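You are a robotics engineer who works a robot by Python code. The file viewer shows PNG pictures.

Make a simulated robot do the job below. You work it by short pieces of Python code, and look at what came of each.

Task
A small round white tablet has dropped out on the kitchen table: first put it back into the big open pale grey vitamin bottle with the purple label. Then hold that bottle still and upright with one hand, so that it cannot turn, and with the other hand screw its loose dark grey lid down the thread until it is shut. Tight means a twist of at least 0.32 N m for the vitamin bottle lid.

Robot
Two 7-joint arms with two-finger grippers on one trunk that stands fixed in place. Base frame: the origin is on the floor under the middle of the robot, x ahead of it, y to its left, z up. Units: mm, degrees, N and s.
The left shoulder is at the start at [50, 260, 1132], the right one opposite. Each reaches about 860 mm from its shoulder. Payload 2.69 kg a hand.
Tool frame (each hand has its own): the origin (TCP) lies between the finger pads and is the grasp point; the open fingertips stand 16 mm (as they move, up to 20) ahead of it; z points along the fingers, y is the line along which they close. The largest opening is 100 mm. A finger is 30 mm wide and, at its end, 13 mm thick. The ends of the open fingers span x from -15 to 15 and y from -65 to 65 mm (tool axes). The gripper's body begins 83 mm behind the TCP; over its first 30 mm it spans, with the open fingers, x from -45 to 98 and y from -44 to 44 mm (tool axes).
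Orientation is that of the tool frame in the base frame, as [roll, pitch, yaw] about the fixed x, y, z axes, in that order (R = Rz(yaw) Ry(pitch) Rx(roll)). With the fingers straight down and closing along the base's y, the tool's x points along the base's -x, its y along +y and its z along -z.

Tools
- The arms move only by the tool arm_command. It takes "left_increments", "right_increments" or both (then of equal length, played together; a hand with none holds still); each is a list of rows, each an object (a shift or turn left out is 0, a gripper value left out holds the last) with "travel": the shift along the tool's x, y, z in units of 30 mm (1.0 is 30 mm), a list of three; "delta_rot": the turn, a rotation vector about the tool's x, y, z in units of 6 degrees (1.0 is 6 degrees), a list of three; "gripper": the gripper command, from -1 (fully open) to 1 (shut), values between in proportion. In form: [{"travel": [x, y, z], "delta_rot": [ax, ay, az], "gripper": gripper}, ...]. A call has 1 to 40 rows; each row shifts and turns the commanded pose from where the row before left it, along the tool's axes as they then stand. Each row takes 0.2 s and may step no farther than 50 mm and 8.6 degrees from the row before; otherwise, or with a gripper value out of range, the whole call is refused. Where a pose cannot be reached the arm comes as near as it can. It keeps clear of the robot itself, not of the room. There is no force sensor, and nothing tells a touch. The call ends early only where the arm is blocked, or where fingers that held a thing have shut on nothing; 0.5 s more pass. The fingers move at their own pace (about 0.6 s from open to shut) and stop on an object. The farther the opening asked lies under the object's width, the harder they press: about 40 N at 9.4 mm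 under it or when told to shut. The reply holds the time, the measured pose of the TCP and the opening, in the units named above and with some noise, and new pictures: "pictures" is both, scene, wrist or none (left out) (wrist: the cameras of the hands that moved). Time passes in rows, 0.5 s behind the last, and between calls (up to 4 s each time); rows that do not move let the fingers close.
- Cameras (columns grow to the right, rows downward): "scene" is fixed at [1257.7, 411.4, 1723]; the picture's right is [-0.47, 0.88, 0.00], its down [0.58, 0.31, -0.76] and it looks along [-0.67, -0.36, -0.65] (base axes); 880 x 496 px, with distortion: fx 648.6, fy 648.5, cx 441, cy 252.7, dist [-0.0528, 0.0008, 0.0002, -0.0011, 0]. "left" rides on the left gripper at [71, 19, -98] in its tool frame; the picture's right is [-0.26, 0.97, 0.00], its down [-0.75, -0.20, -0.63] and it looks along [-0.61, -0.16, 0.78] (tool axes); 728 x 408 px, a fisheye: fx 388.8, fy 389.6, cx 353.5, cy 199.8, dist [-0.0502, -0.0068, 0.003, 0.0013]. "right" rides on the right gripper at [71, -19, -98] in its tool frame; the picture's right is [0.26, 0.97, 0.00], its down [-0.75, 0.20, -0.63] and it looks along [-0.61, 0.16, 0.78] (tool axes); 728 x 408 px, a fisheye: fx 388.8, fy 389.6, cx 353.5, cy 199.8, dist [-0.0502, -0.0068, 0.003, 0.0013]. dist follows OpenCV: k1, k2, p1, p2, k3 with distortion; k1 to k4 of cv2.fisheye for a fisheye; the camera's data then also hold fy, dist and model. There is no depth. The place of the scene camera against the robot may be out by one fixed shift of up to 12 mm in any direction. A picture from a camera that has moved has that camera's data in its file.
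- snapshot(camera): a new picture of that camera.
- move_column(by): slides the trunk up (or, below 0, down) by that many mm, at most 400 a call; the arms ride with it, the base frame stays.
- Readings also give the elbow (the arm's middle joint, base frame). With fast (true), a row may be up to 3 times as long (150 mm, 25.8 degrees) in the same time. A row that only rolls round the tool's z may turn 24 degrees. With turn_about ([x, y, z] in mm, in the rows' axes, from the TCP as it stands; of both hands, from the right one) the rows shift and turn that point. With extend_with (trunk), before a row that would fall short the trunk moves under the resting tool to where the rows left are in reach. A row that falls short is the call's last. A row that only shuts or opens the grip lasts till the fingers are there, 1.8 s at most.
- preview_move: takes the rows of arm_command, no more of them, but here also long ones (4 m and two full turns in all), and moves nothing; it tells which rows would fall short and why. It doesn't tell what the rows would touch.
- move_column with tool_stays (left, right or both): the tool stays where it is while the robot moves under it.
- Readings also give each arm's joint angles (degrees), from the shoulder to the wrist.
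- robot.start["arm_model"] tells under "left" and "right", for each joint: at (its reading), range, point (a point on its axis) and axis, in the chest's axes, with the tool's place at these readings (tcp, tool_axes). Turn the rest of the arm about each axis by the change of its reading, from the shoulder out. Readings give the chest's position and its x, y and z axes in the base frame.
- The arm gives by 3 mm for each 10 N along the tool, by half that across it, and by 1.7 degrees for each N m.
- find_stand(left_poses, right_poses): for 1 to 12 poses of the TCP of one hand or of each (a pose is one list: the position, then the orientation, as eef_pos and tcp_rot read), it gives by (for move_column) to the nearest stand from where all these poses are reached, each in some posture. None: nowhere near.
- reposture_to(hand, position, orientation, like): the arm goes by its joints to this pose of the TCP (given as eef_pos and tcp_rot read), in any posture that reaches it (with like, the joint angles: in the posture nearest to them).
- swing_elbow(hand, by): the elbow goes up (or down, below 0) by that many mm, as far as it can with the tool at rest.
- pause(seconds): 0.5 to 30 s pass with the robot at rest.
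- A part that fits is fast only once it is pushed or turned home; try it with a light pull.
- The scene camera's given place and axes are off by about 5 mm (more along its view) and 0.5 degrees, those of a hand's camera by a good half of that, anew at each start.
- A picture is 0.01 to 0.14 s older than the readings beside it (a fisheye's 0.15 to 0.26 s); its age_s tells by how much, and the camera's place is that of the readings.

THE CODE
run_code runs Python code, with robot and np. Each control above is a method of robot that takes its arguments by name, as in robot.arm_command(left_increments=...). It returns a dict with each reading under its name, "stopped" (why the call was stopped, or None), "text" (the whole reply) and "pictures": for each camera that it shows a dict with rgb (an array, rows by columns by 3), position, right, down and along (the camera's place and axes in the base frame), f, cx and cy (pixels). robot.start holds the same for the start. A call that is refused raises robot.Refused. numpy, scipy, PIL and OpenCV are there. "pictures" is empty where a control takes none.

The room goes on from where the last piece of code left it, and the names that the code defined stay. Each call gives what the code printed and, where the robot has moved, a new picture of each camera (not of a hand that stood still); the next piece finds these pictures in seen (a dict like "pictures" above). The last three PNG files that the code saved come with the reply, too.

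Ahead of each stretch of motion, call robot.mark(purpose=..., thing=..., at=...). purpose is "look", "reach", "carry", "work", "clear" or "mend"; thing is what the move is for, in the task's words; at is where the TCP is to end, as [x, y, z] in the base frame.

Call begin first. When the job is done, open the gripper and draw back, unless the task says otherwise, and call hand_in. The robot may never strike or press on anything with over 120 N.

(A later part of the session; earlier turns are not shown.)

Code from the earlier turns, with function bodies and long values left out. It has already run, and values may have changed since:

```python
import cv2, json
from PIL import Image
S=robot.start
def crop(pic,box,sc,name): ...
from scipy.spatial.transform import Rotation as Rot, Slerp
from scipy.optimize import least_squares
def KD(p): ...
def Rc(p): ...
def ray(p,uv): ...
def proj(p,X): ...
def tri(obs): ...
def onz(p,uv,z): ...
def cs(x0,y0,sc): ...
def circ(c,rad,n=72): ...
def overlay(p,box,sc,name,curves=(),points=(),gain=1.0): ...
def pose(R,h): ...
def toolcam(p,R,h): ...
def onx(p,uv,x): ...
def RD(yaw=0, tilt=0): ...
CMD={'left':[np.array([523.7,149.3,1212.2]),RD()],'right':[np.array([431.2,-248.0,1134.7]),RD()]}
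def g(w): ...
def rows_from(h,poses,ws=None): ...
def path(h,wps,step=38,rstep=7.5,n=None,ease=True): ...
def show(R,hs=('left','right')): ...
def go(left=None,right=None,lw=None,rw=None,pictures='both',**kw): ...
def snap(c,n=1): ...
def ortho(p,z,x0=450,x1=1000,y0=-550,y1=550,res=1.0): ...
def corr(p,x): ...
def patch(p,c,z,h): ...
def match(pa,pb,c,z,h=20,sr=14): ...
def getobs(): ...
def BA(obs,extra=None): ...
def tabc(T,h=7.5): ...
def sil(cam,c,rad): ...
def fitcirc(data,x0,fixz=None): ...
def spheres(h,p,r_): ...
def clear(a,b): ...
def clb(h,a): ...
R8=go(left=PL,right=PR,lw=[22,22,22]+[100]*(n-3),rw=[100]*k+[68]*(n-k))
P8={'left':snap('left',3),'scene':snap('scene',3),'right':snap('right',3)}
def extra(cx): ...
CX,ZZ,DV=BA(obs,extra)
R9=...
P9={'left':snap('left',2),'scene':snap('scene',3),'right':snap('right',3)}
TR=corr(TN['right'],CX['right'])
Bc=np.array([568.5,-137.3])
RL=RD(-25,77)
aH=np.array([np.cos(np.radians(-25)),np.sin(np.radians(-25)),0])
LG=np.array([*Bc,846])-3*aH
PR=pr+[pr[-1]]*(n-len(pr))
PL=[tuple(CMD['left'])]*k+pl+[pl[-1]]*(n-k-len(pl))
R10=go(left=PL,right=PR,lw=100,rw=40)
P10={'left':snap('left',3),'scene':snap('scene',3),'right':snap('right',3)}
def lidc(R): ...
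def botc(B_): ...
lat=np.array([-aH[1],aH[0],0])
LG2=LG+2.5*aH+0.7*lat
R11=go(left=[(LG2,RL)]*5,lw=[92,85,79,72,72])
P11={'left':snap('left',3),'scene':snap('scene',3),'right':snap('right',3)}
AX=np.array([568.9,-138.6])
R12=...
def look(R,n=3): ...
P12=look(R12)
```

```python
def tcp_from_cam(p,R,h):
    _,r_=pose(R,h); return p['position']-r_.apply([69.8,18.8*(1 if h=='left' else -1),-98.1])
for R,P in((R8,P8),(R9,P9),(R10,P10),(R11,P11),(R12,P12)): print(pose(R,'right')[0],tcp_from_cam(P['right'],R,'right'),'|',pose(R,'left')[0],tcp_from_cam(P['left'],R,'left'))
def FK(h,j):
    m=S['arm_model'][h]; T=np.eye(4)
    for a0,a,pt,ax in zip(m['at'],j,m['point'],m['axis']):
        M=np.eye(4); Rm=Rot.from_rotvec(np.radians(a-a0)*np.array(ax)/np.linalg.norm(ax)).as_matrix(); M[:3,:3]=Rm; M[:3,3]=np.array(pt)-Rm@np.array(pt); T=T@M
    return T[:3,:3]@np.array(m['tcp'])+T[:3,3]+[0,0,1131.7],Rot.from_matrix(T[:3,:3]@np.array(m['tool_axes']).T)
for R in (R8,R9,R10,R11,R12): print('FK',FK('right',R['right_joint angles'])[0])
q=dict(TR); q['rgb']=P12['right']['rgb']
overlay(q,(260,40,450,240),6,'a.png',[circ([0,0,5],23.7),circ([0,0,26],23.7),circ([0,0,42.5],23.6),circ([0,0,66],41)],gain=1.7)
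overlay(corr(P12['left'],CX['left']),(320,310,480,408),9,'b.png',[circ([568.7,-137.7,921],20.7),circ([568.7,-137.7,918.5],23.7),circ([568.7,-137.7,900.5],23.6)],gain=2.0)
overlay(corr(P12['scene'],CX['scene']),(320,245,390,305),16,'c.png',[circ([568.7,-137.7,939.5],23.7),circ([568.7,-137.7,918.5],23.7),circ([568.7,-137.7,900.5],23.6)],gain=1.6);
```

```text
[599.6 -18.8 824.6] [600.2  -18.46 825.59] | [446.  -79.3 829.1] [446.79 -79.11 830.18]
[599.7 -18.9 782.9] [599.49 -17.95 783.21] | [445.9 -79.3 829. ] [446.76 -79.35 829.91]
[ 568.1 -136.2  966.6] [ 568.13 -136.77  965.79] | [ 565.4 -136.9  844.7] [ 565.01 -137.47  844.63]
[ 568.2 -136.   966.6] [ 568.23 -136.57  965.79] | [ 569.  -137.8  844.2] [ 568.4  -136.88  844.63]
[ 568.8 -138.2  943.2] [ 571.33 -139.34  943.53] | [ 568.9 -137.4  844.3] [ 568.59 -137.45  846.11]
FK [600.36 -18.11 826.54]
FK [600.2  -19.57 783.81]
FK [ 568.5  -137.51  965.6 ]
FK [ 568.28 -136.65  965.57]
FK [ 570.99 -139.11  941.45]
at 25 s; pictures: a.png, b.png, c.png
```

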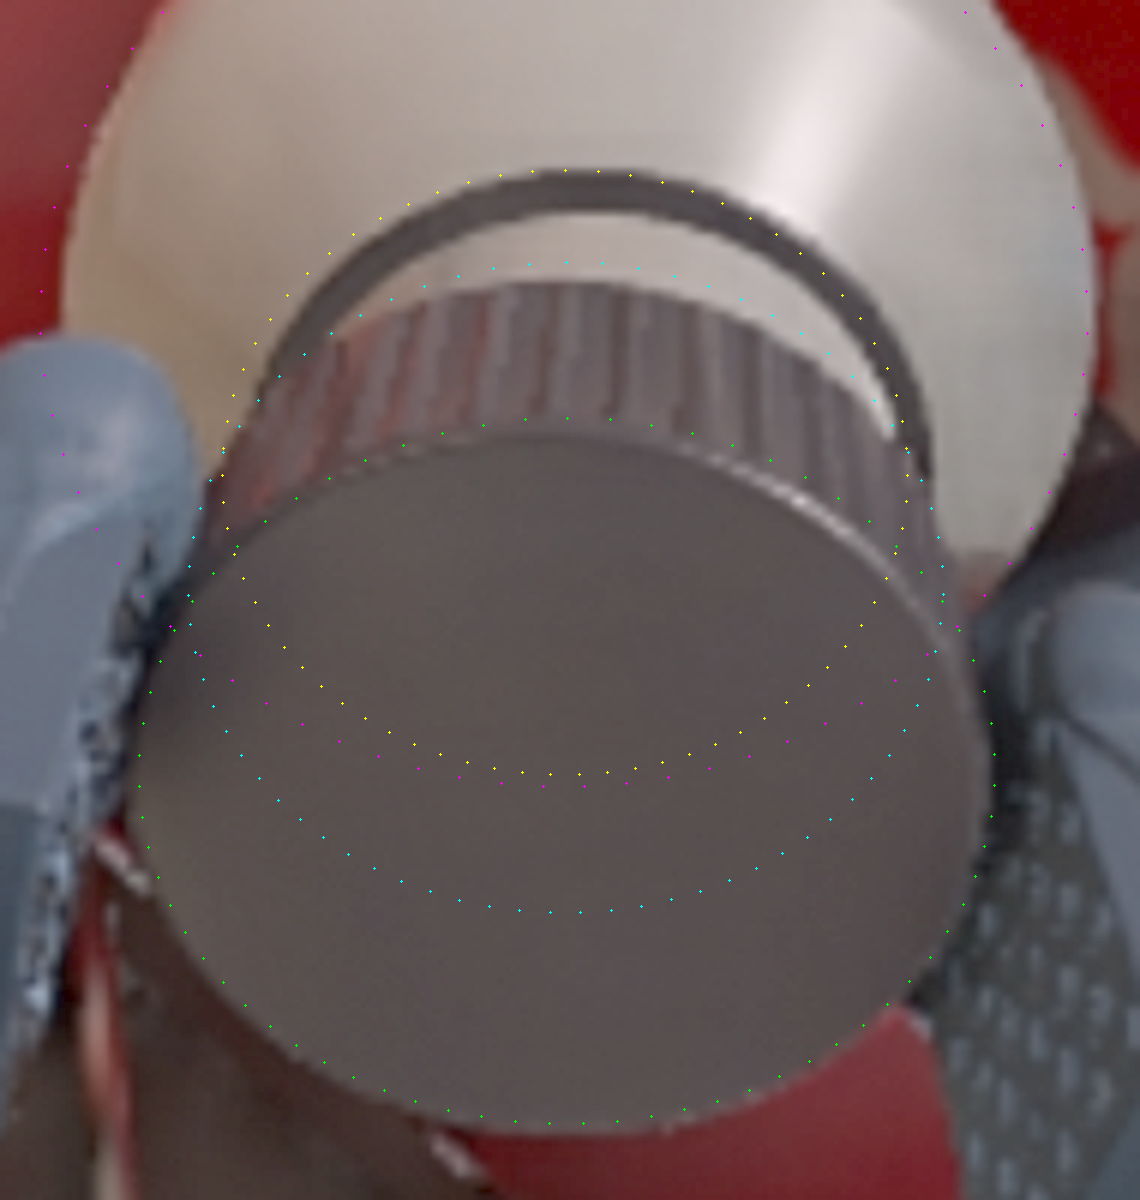

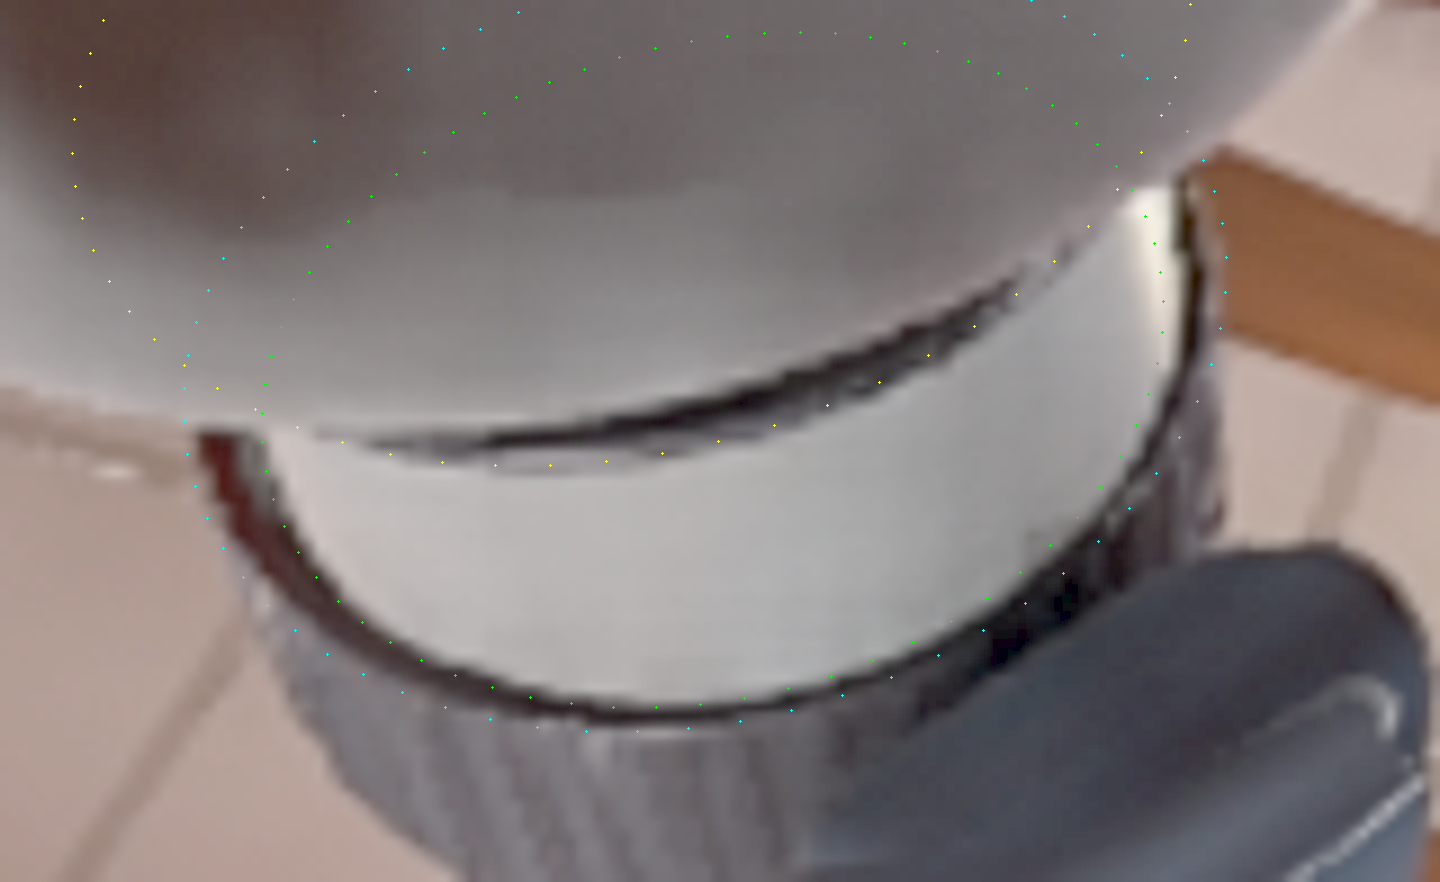

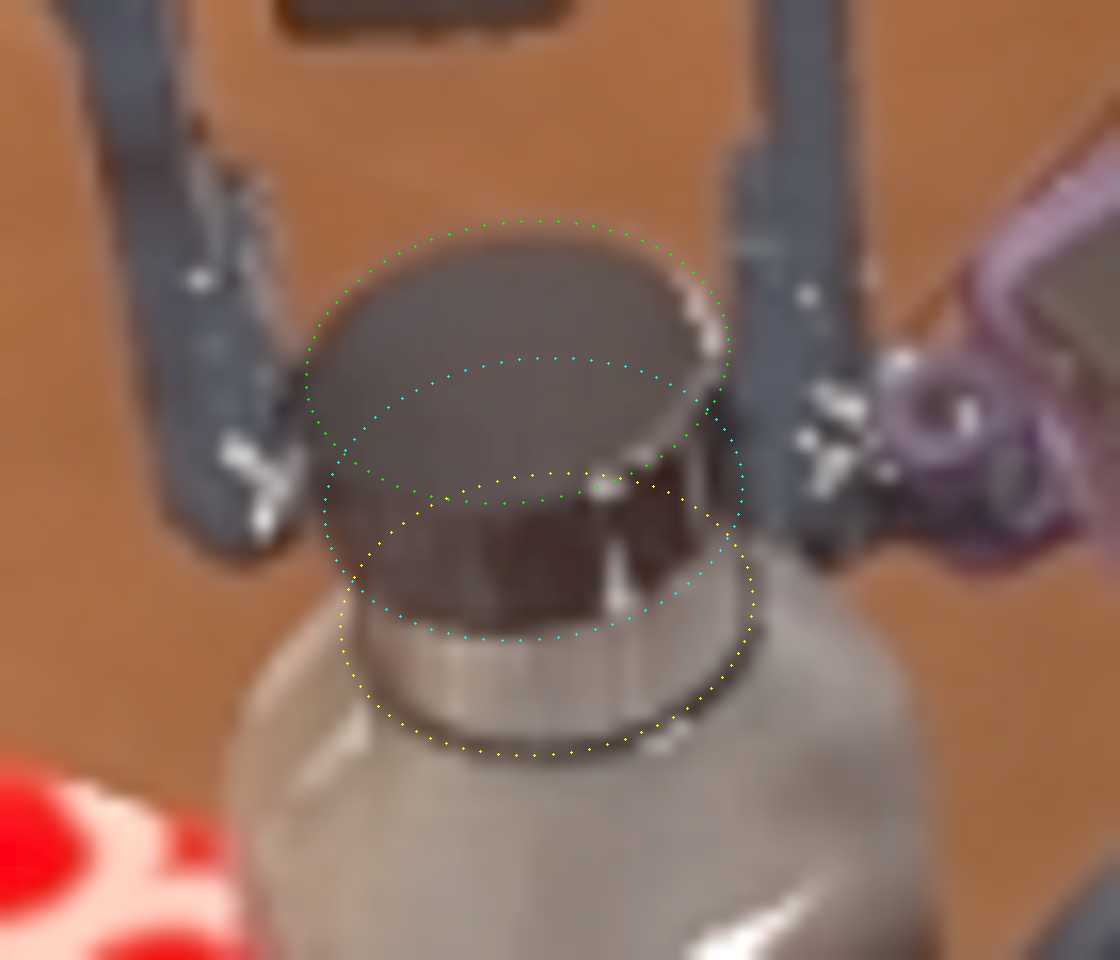

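```python
AX2=AX+[-0.8,1.4]
robot.mark(purpose='mend',thing='dark grey lid',at=[*AX2.round(1).tolist(),935])
R13=go(right=[([*AX,940],RD(33)),([*AX,947],RD(33)),([*AX2,948.5],RD(33))],rw=40)
def look2(R,zl,zr,n=3,c=(568.7,-137.7)):
    P={'left':snap('left',n),'scene':snap('scene',n),'right':snap('right',n)}
    print('cam tcp',tcp_from_cam(P['right'],R,'right'),'FK',FK('right',R['right_joint angles'])[0],R['chest axes'][0])
    q=dict(TR); q['rgb']=P['right']['rgb']
    overlay(q,(260,40,450,240),6,'a.png',[circ([0,0,5],23.7),circ([0,0,26],23.7),circ([0,0,zr],23.6),circ([0,0,zr+23.5],41)],gain=1.7)
    overlay(corr(P['left'],CX['left']),(320,310,480,408),9,'b.png',[circ([*c,921],21.2),circ([*c,zl],23.7),circ([*c,900.5],23.6)],gain=2.0)
    overlay(corr(P['scene'],CX['scene']),(320,245,390,305),16,'c.png',[circ([*c,zl+21],23.7),circ([*c,zl],23.7),circ([*c,900.5],23.6)],gain=1.6)
    return P
z_=R13['right_eef_pos'][2]; P13=look2(R13,z_-25,z_-900.5)
```

```text
left pos [ 568.9 -137.9  844.2] err [ 0.56 -1.45 -1.8 ] roterr(base) [-0.2   0.09  0.03] w 84.4 j [75.9, -2.2, -116.8, 81.4, -10.9, -61.8, 114.5] elbow [367.5, 230.6, 1042.2]
right pos [ 569.4 -137.2  948.7] err [1.3 0.  0.2] roterr(base) [ 0.  -0.  -0.1] w 47.3 j [95.5, 24.5, -94.8, 77.1, -84.6, 88.5, -160.5] elbow [356.8, -379.4, 1162.0]
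t 26.3 chest [0.4, 0.5, 1132.5] stopped None
cam tcp [ 568.99 -137.3   949.1 ] FK [ 569.15 -137.34  949.13] [1.0, 0.0, 0.0]
at 26 s; pictures: scene, right, a.png, b.png, c.png
```

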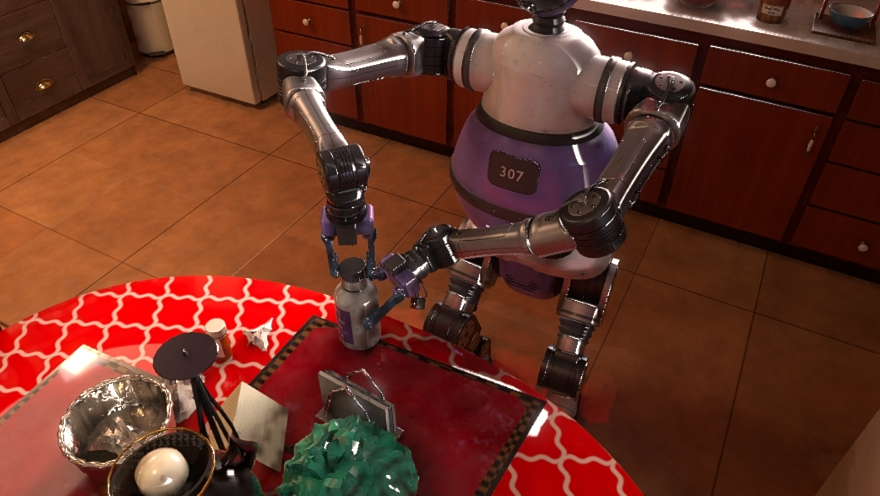

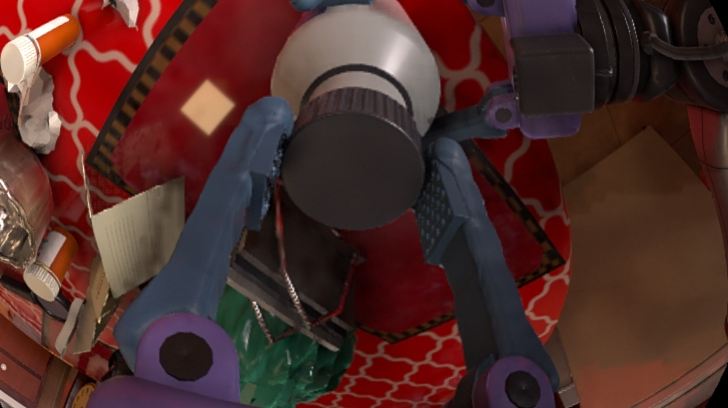

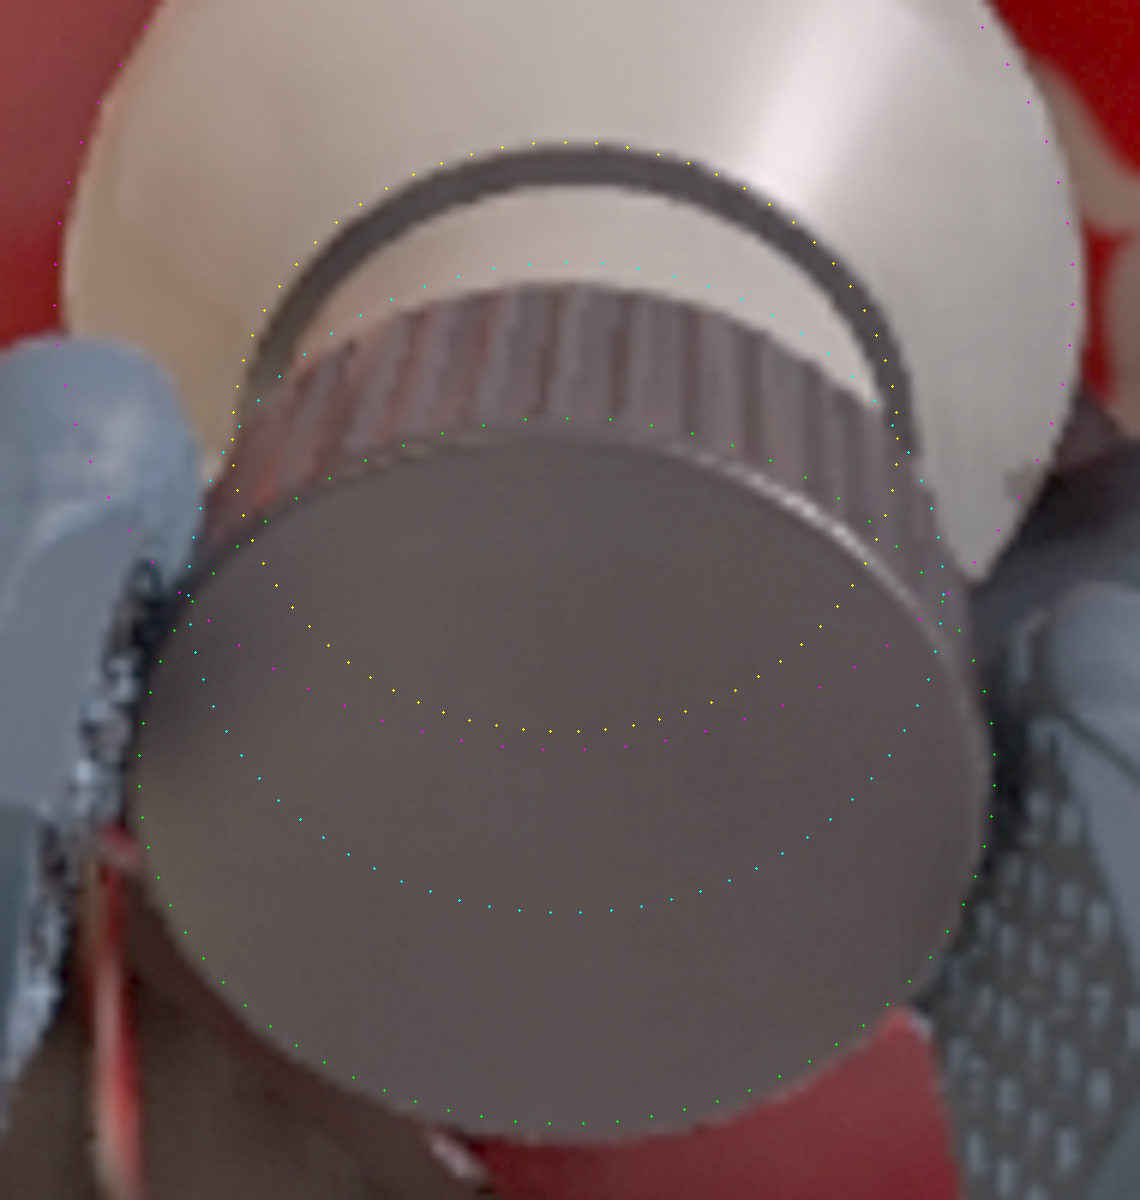

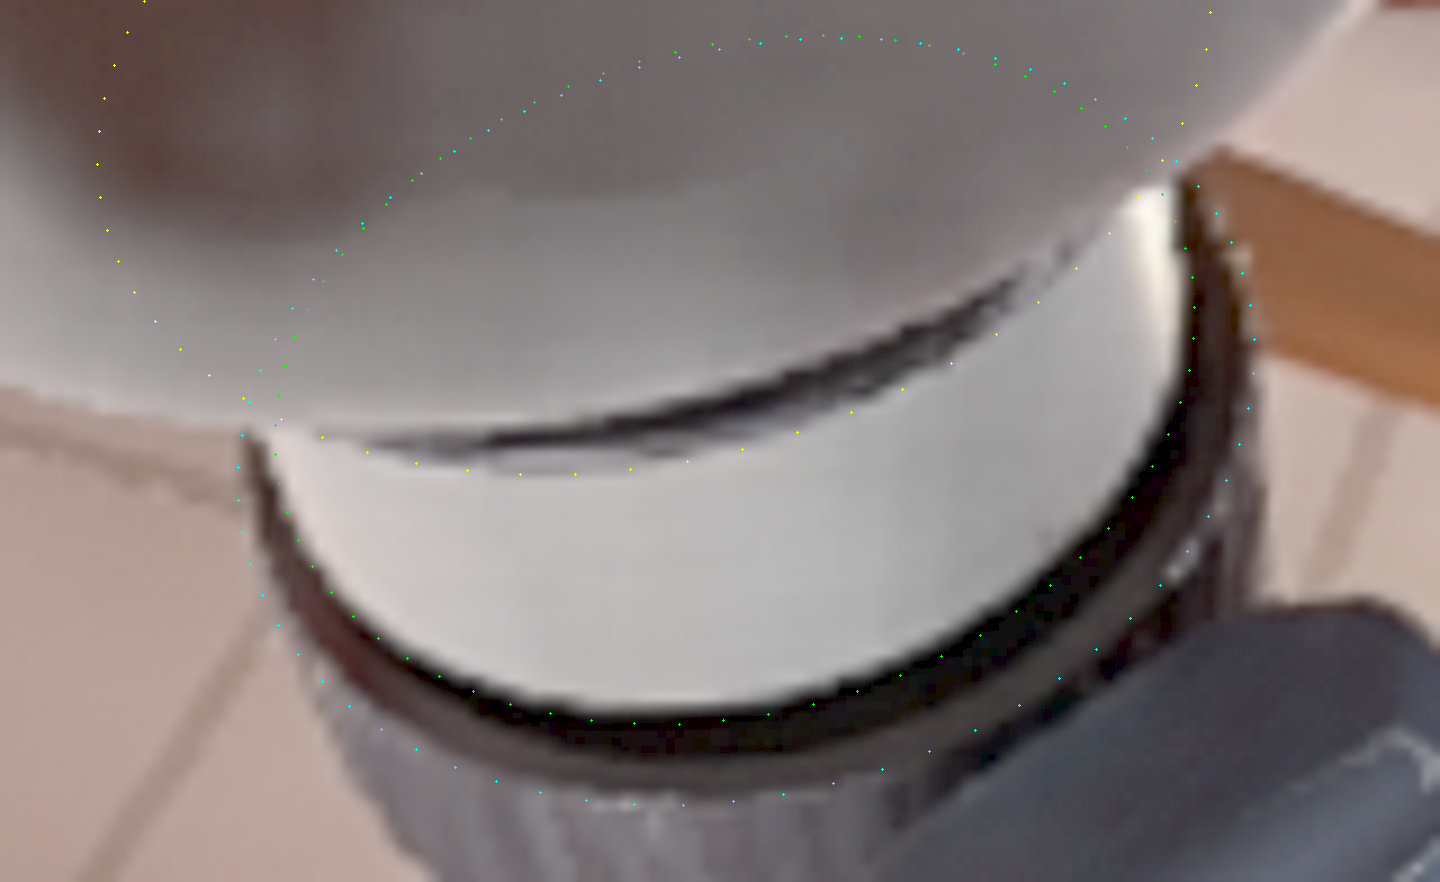

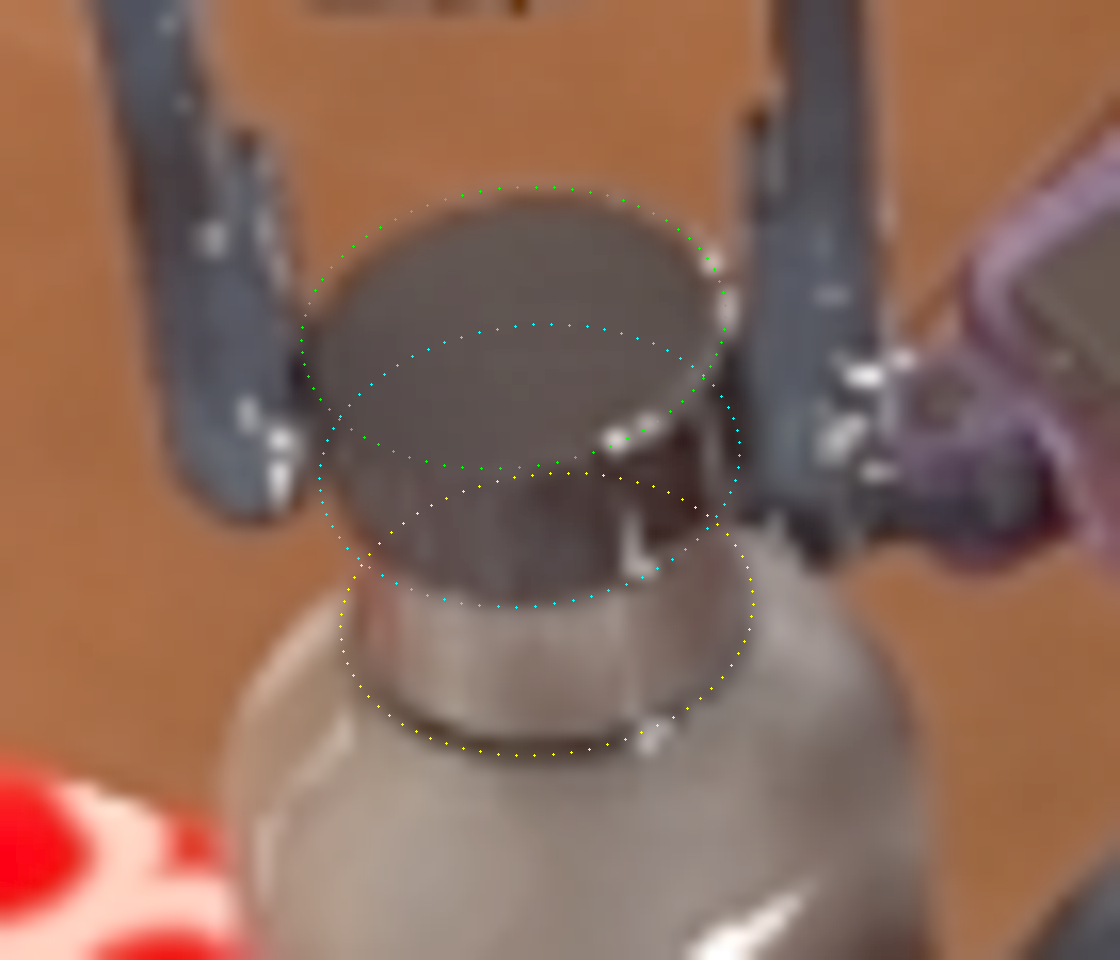

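```python
from scipy.ndimage import map_coordinates, gaussian_filter
def circ3(c,rad,tx,ty,t):
    return np.array(c)+Rot.from_rotvec(np.radians([tx,ty,0])).apply(np.c_[rad*np.cos(t),rad*np.sin(t),0*t])
def edges(p,c,rad,a0,a1,sign,n=25,sr=3.0,ch=None,minstr=0.02):
    # angles relative to the direction toward the camera; sign +1: brighter outward
    az=np.arctan2(*(p['position']-c)[1::-1]); t=az+np.radians(np.linspace(a0,a1,n))
    uv=proj(p,circ3(c,rad,0,0,t)); tg=proj(p,circ3(c,rad,0,0,t+0.01))-uv; nn=np.c_[tg[:,1],-tg[:,0]]; nn/=np.linalg.norm(nn,axis=1)[:,None]
    nn*=np.sign(((uv-proj(p,c))*nn).sum(1))[:,None]
    im=p['rgb'].astype(float)/255; im=im.mean(2) if ch is None else im@np.array(ch); im=gaussian_filter(im,0.5)
    ss=np.arange(-sr,sr+.01,.1); out=[]
    for u,v,tt in zip(uv,nn,t):
        pr_=map_coordinates(im,[u[1]+ss*v[1],u[0]+ss*v[0]],order=3); d=np.gradient(pr_,ss); d=d*sign if sign else np.abs(d); i=d.argmax()
        if 0<i<len(ss)-1 and d[i]>minstr: out.append((tt,u+ss[i]*v,v))
    return out
def fitrel(P,zl,c=(568.7,-137.7),draw=True,rim=True):
    C={k:corr(P[k],CX[k]) for k in P}; E=[]
    ring=np.array([*c,900.5]); rm=np.array([*c,920.5]); lb_=np.array([*c,zl]); lt_=np.array([*c,zl+20.5])
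    E+=[('right','ring',edges(C['right'],ring,23.6,-75,75,1,sr=4)),('right','lb',edges(C['right'],lb_,23.6,-45,45,1,sr=5)),('right','lt',edges(C['right'],lt_,23.6,150,235,0,sr=5,ch=[1,-.5,-.5],minstr=0.03))]
    if rim: E+=[('left','rim',edges(C['left'],rm,21.2,-85,85,-1,sr=3))]
    E+=[('left','ring',edges(C['left'],ring,23.6,-35,35,1)),('left','lb',edges(C['left'],lb_,23.6,-90,90,1,n=40,sr=2))]
    E+=[('scene','ring',edges(C['scene'],ring,23.6,-70,70,1,sr=1.2)),('scene','lb',edges(C['scene'],lb_,23.6,-60,60,1,sr=1.5)),('scene','lt',edges(C['scene'],lt_,23.6,120,250,1,sr=1.5,ch=[1,0,0]))]
    def model(x,k,t):
        if k=='ring': return circ3([x[0],x[1],900.5],x[7],0,0,t)
        if k=='rim': return circ3([x[0],x[1],x[9]],x[8],0,0,t)
        up=Rot.from_rotvec(np.radians([x[5],x[6],0])).apply([0,0,1])
        return circ3(np.array([x[0]+x[2],x[1]+x[3],x[4]])+(up*x[11] if k=='lt' else 0),x[10],x[5],x[6],t)
    ci={'right':12,'left':15,'scene':18}
    def f(x):
        res=[]
        for cam,k,e in E:
            if not e: continue
            t=np.array([a[0] for a in e]); uv=proj(C[cam],model(x,k,t)+x[ci[cam]:ci[cam]+3])
            res.append(((uv-np.array([a[1] for a in e]))*np.array([a[2] for a in e])).sum(1)/0.5)
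        res.append(x[12:]/1.0); res.append((x[7:12]-[23.6,21.2,920.5,23.6,20.5])/[.5,.5,1,.2,1]); res.append(x[5:7]/2)
        return np.concatenate(res)
    s_=least_squares(f,np.r_[c,0,0,zl,0,0,23.6,21.2,920.5,23.6,20.5,np.zeros(9)],loss='soft_l1'); x=s_.x
    sd=np.sqrt(np.diag(np.linalg.pinv(s_.jac.T@s_.jac)))
    print([(a,b,len(e)) for a,b,e in E])
    print('neck',x[:2],'lid-neck',x[2:4],'+-',sd[2:4],'lid bottom z %.2f +- %.2f'%(x[4],sd[4]),'tilt',x[5:7],sd[5:7],'dims',x[7:12],'cams',x[12:],'rms',np.sqrt(np.mean(s_.fun**2))*.5)
    if draw:
        for cam,box,sc,nm in(('right',(260,40,450,240),5,'a.png'),('left',(320,310,480,408),7,'b.png'),('scene',(320,245,390,305),12,'c.png')):
            im=overlay(C[cam],box,sc,nm,[model(x,k,np.linspace(0,6.28,90))+x[ci[cam]:ci[cam]+3] for k in('ring','lb','lt')+(('rim',) if cam=='left' and rim else ())],gain=1.8)
            for a,b,e in E:
                if a==cam:
                    for _,u,_ in e: cv2.circle(im,tuple(((u+.5-box[:2])*sc).astype(int).tolist()),3,(255,0,0),1)
            Image.fromarray(im).save(nm)
    return x
x13=fitrel(P13,923.7)
```

```text
[('right', 'ring', 25), ('right', 'lb', 10), ('right', 'lt', 8), ('left', 'rim', 25), ('left', 'ring', 25), ('left', 'lb', 31), ('scene', 'ring', 24), ('scene', 'lb', 24), ('scene', 'lt', 25)]
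neck [ 569.25 -136.94] lid-neck [ 0.57 -0.07] +- [0.15 0.11] lid bottom z 924.60 +- 0.33 tilt [2.57 0.56] [0.76 0.7 ] dims [ 23.67  20.97 920.49  23.56  20.  ] cams [ 0.08  0.37  0.71  0.27 -1.46  0.77 -0.35  0.55 -0.01] rms 0.48617819690633035
at 26 s; pictures: a.png, b.png, c.png
```

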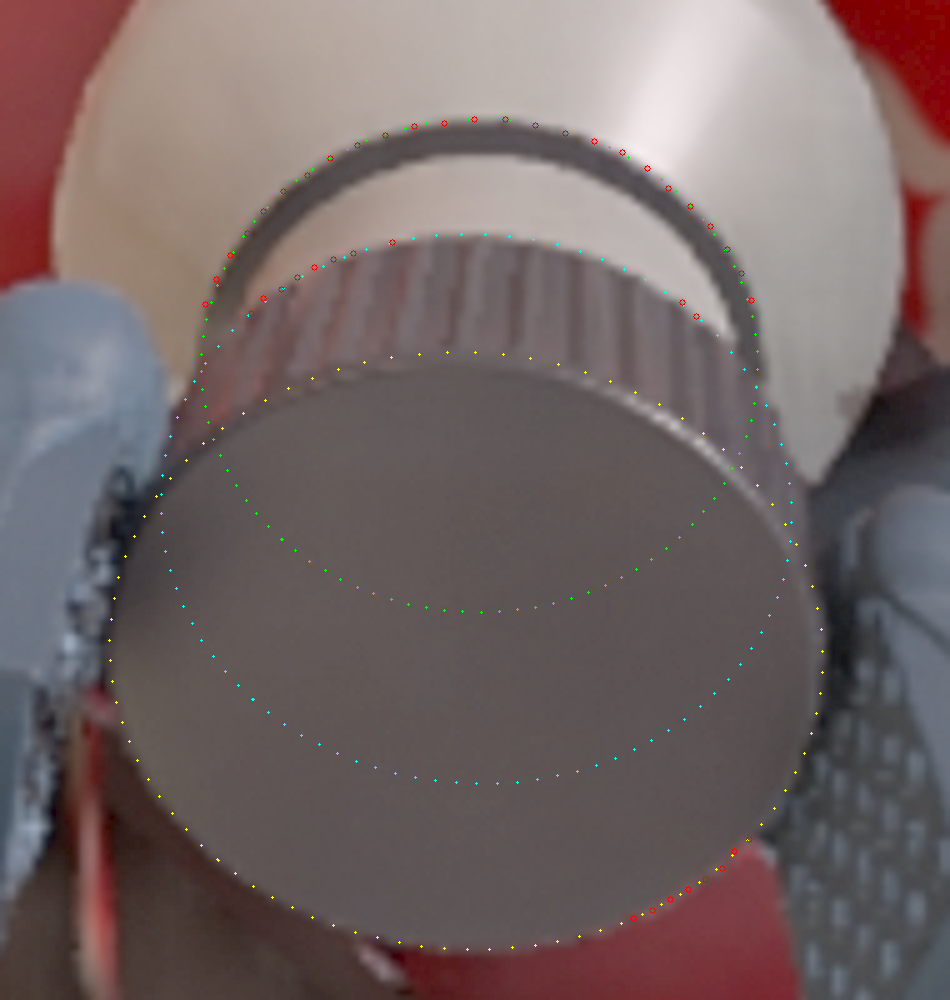

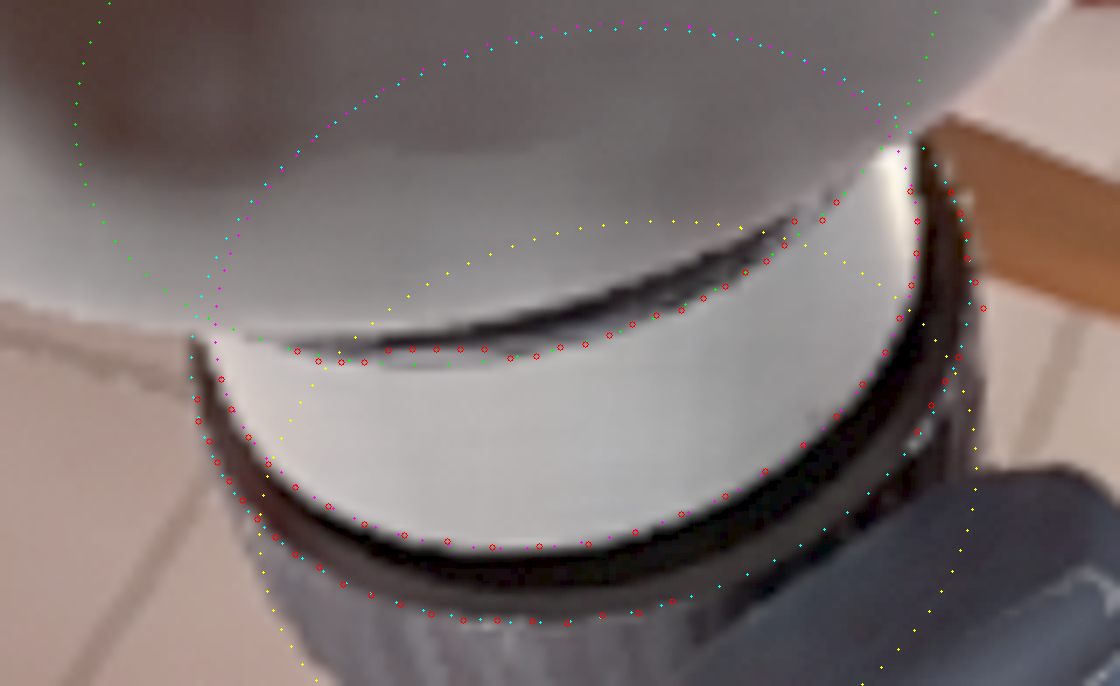

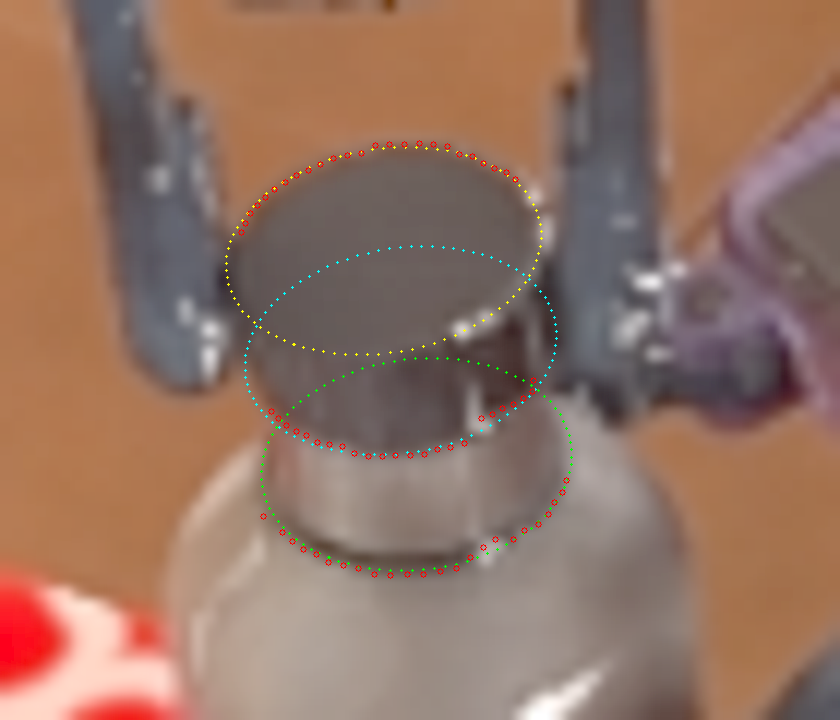

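```python
def inhand(P,x0=(0,0,5,0,0),name='a.png',dims=(23.6,20.5)):
    q=dict(TR); q['rgb']=P['right']['rgb']; im=gaussian_filter(q['rgb'].astype(float)/255,(0.6,0.6,0)); x=np.array(x0,float)
    def mod(x,k,t):
        up=Rot.from_rotvec(np.radians([x[3],x[4],0])).apply([0,0,1]); return circ3(x[:3]+up*dims[1]*k,dims[0],x[3],x[4],t)
    for it in range(3):
        E=[]
        for k,rng,chs in((1,(-45,45),[1/3]*3),(0,(112,262),[1,-.3,-.3]),(0,(-70,5),[1,-1,0])):
            t=np.radians(-15+np.linspace(*rng,40)); uv=proj(q,mod(x,k,t)); tg=proj(q,mod(x,k,t+.01))-uv; nn=np.c_[tg[:,1],-tg[:,0]]; nn/=np.linalg.norm(nn,axis=1)[:,None]
            nn*=np.sign(((uv-[355,160])*nn).sum(1))[:,None]; sr=(4.5,2.5,1.8)[it]; ss=np.arange(-sr,sr,.1); I=im@np.array(chs)
            for u,v,tt in zip(uv,nn,t):
                d=np.gradient(map_coordinates(I,[u[1]+ss*v[1],u[0]+ss*v[0]],order=3),ss); i=d.argmax()
                if 0<i<len(ss)-1 and d[i]>0.008: E.append((k,tt,u+ss[i]*v,v))
        f=lambda x:np.array([(proj(q,mod(x,k,np.array([t])))[0]-u)@v for k,t,u,v in E])/0.3
        s_=least_squares(f,x,loss='cauchy'); x=s_.x
    print(x,np.sqrt(np.diag(np.linalg.inv(s_.jac.T@s_.jac))),len(E),np.median(np.abs(s_.fun))*.3)
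    box=(270,70,440,240); o=overlay(q,box,4,name,[mod(x,k,np.linspace(0,6.28,90)) for k in(0,1)],gain=1.8)
    for k,t,u,v in E: cv2.circle(o,tuple(((u+.5-box[:2])*4).astype(int).tolist()),2,(255,0,0),1)
    return x,o
res=[inhand(P) for P in(P10,P11,P12,P13)]
Image.fromarray(np.hstack([res[1][1],res[3][1]])).save('a.png')
a=overlay(P11['right'],(290,80,420,150),10,'b.png',gain=1.6);b=overlay(P13['right'],(290,80,420,150),10,'b.png',gain=1.6);Image.fromarray(np.vstack([a,b])).save('b.png')
```

```text
[ 0.77 -0.21  4.77  1.47 -0.99] [0.19 0.07 0.29 0.45 0.3 ] 41 0.4283291539832362
[ 1.42 -0.2   3.99  1.84  0.37] [0.14 0.06 0.21 0.33 0.3 ] 40 0.2698312860162623
[-1.   -1.14  5.07 -4.71  1.08] [0.12 0.11 0.19 0.49 0.44] 70 0.18626329820226775
[-1.12 -1.34  4.5  -5.86  2.05] [0.12 0.11 0.13 0.5  0.6 ] 71 0.18264112659954032
at 26 s; pictures: a.png, b.png
```

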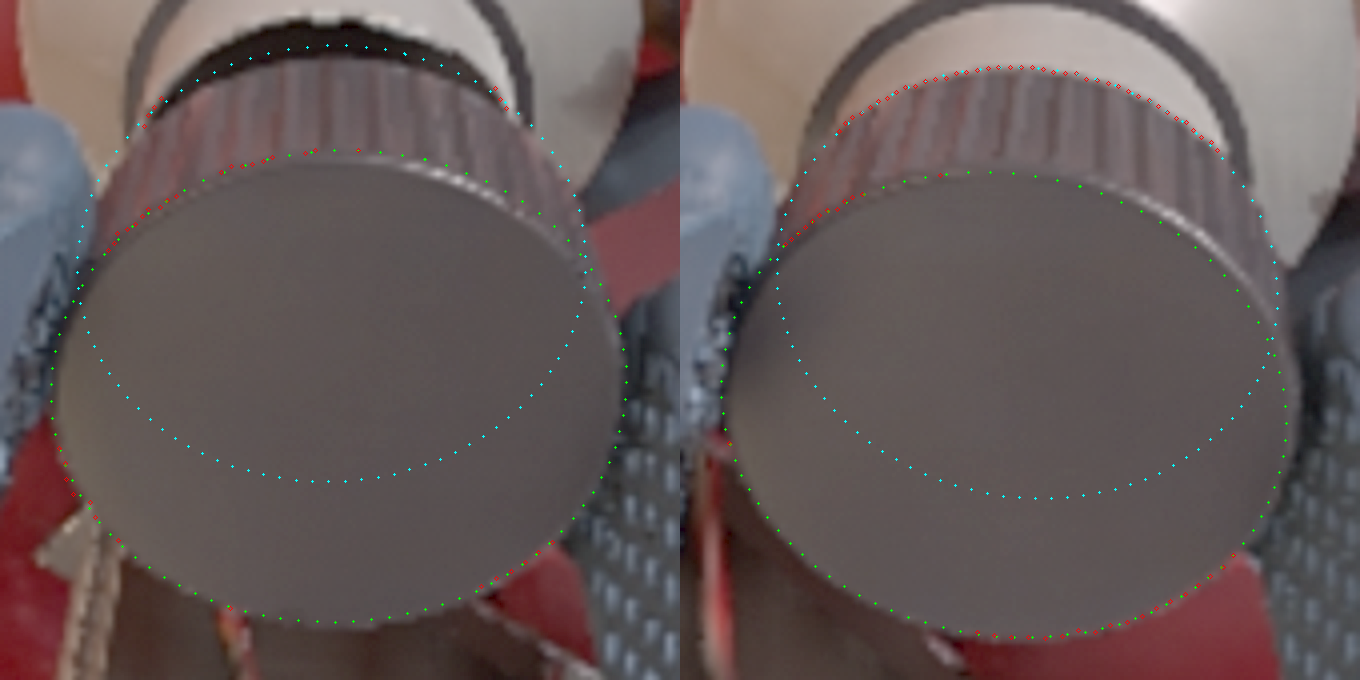

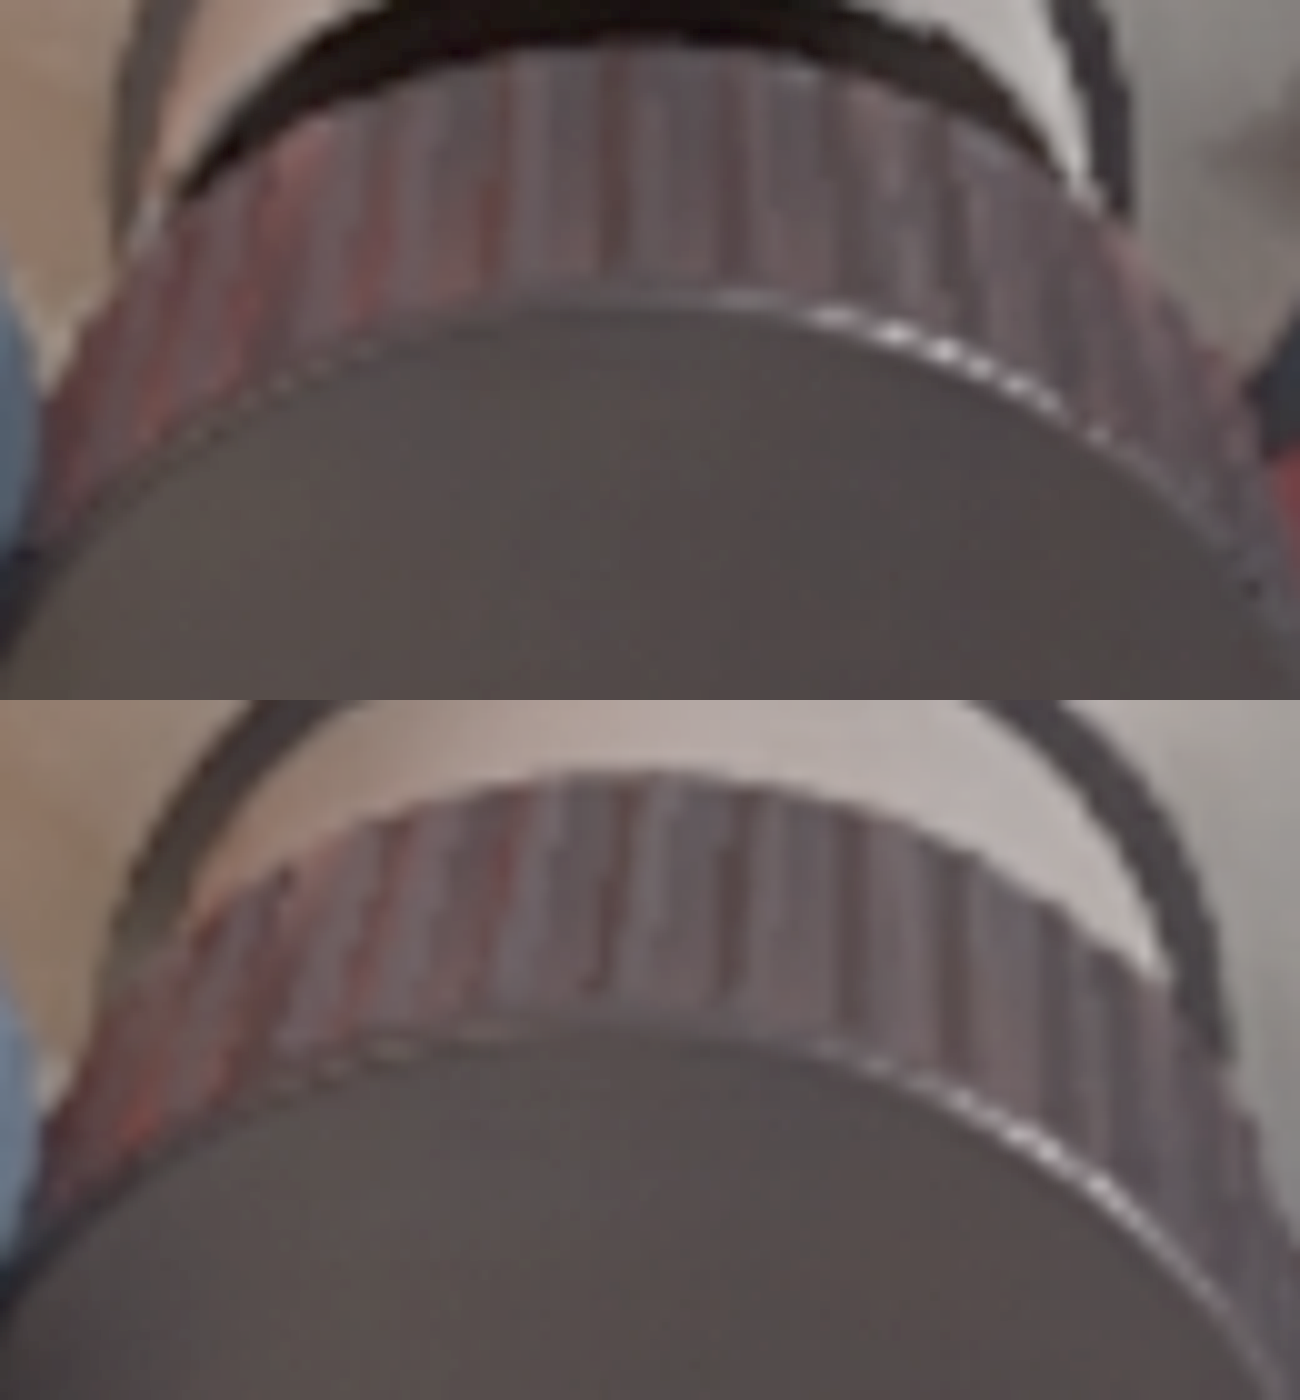

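```python
LB=np.array([-0.35,0.7,24.3])
Q=RD(33).inv()*Rot.from_rotvec(np.radians([-1.9,-1.8,0]))*RD(33)
lb0=CMD['right'][0]+CMD['right'][1].apply(LB); print(lb0)
LX=lb0[:2]+[-0.6,0.1]
def lidpose(z,yaw,xy=None):
    r_=RD(yaw)*Q; xy=LX if xy is None else xy
    return (np.array([xy[0],xy[1],z])-r_.apply(LB),r_)
robot.mark(purpose='carry',thing='dark grey lid',at=lidpose(908,33)[0].round(1).tolist())
R14=go(right=[lidpose(923.5,33),lidpose(922,33),lidpose(920,33),lidpose(918,33),lidpose(916,33)],rw=40)
z_=R14['right_eef_pos'][2]; P14=look2(R14,z_-24.3,z_-900.5)
```

```text
[ 568.01 -136.42  924.2 ]
left pos [ 568.9 -137.9  844.2] err [ 0.56 -1.45 -1.8 ] roterr(base) [-0.23  0.1  -0.07] w 84.4 j [75.8, -2.2, -116.7, 81.4, -10.9, -61.8, 114.5] elbow [365.7, 230.2, 1041.5]
right pos [ 568.4 -137.5  940.1] err [ 1.66 -1.21 -0.2 ] roterr(base) [-0.15 -0.01 -0.31] w 47.3 j [95.4, 24.3, -96.1, 78.9, -87.0, 87.7, -158.5] elbow [357.0, -377.2, 1158.0]
t 27.7 chest [0.4, 0.4, 1132.7] stopped None
cam tcp [ 567.67 -137.71  939.11] FK [ 567.35 -137.09  940.  ] [1.0, 0.0, 0.0]
at 28 s; pictures: scene, right, a.png, b.png, c.png
```

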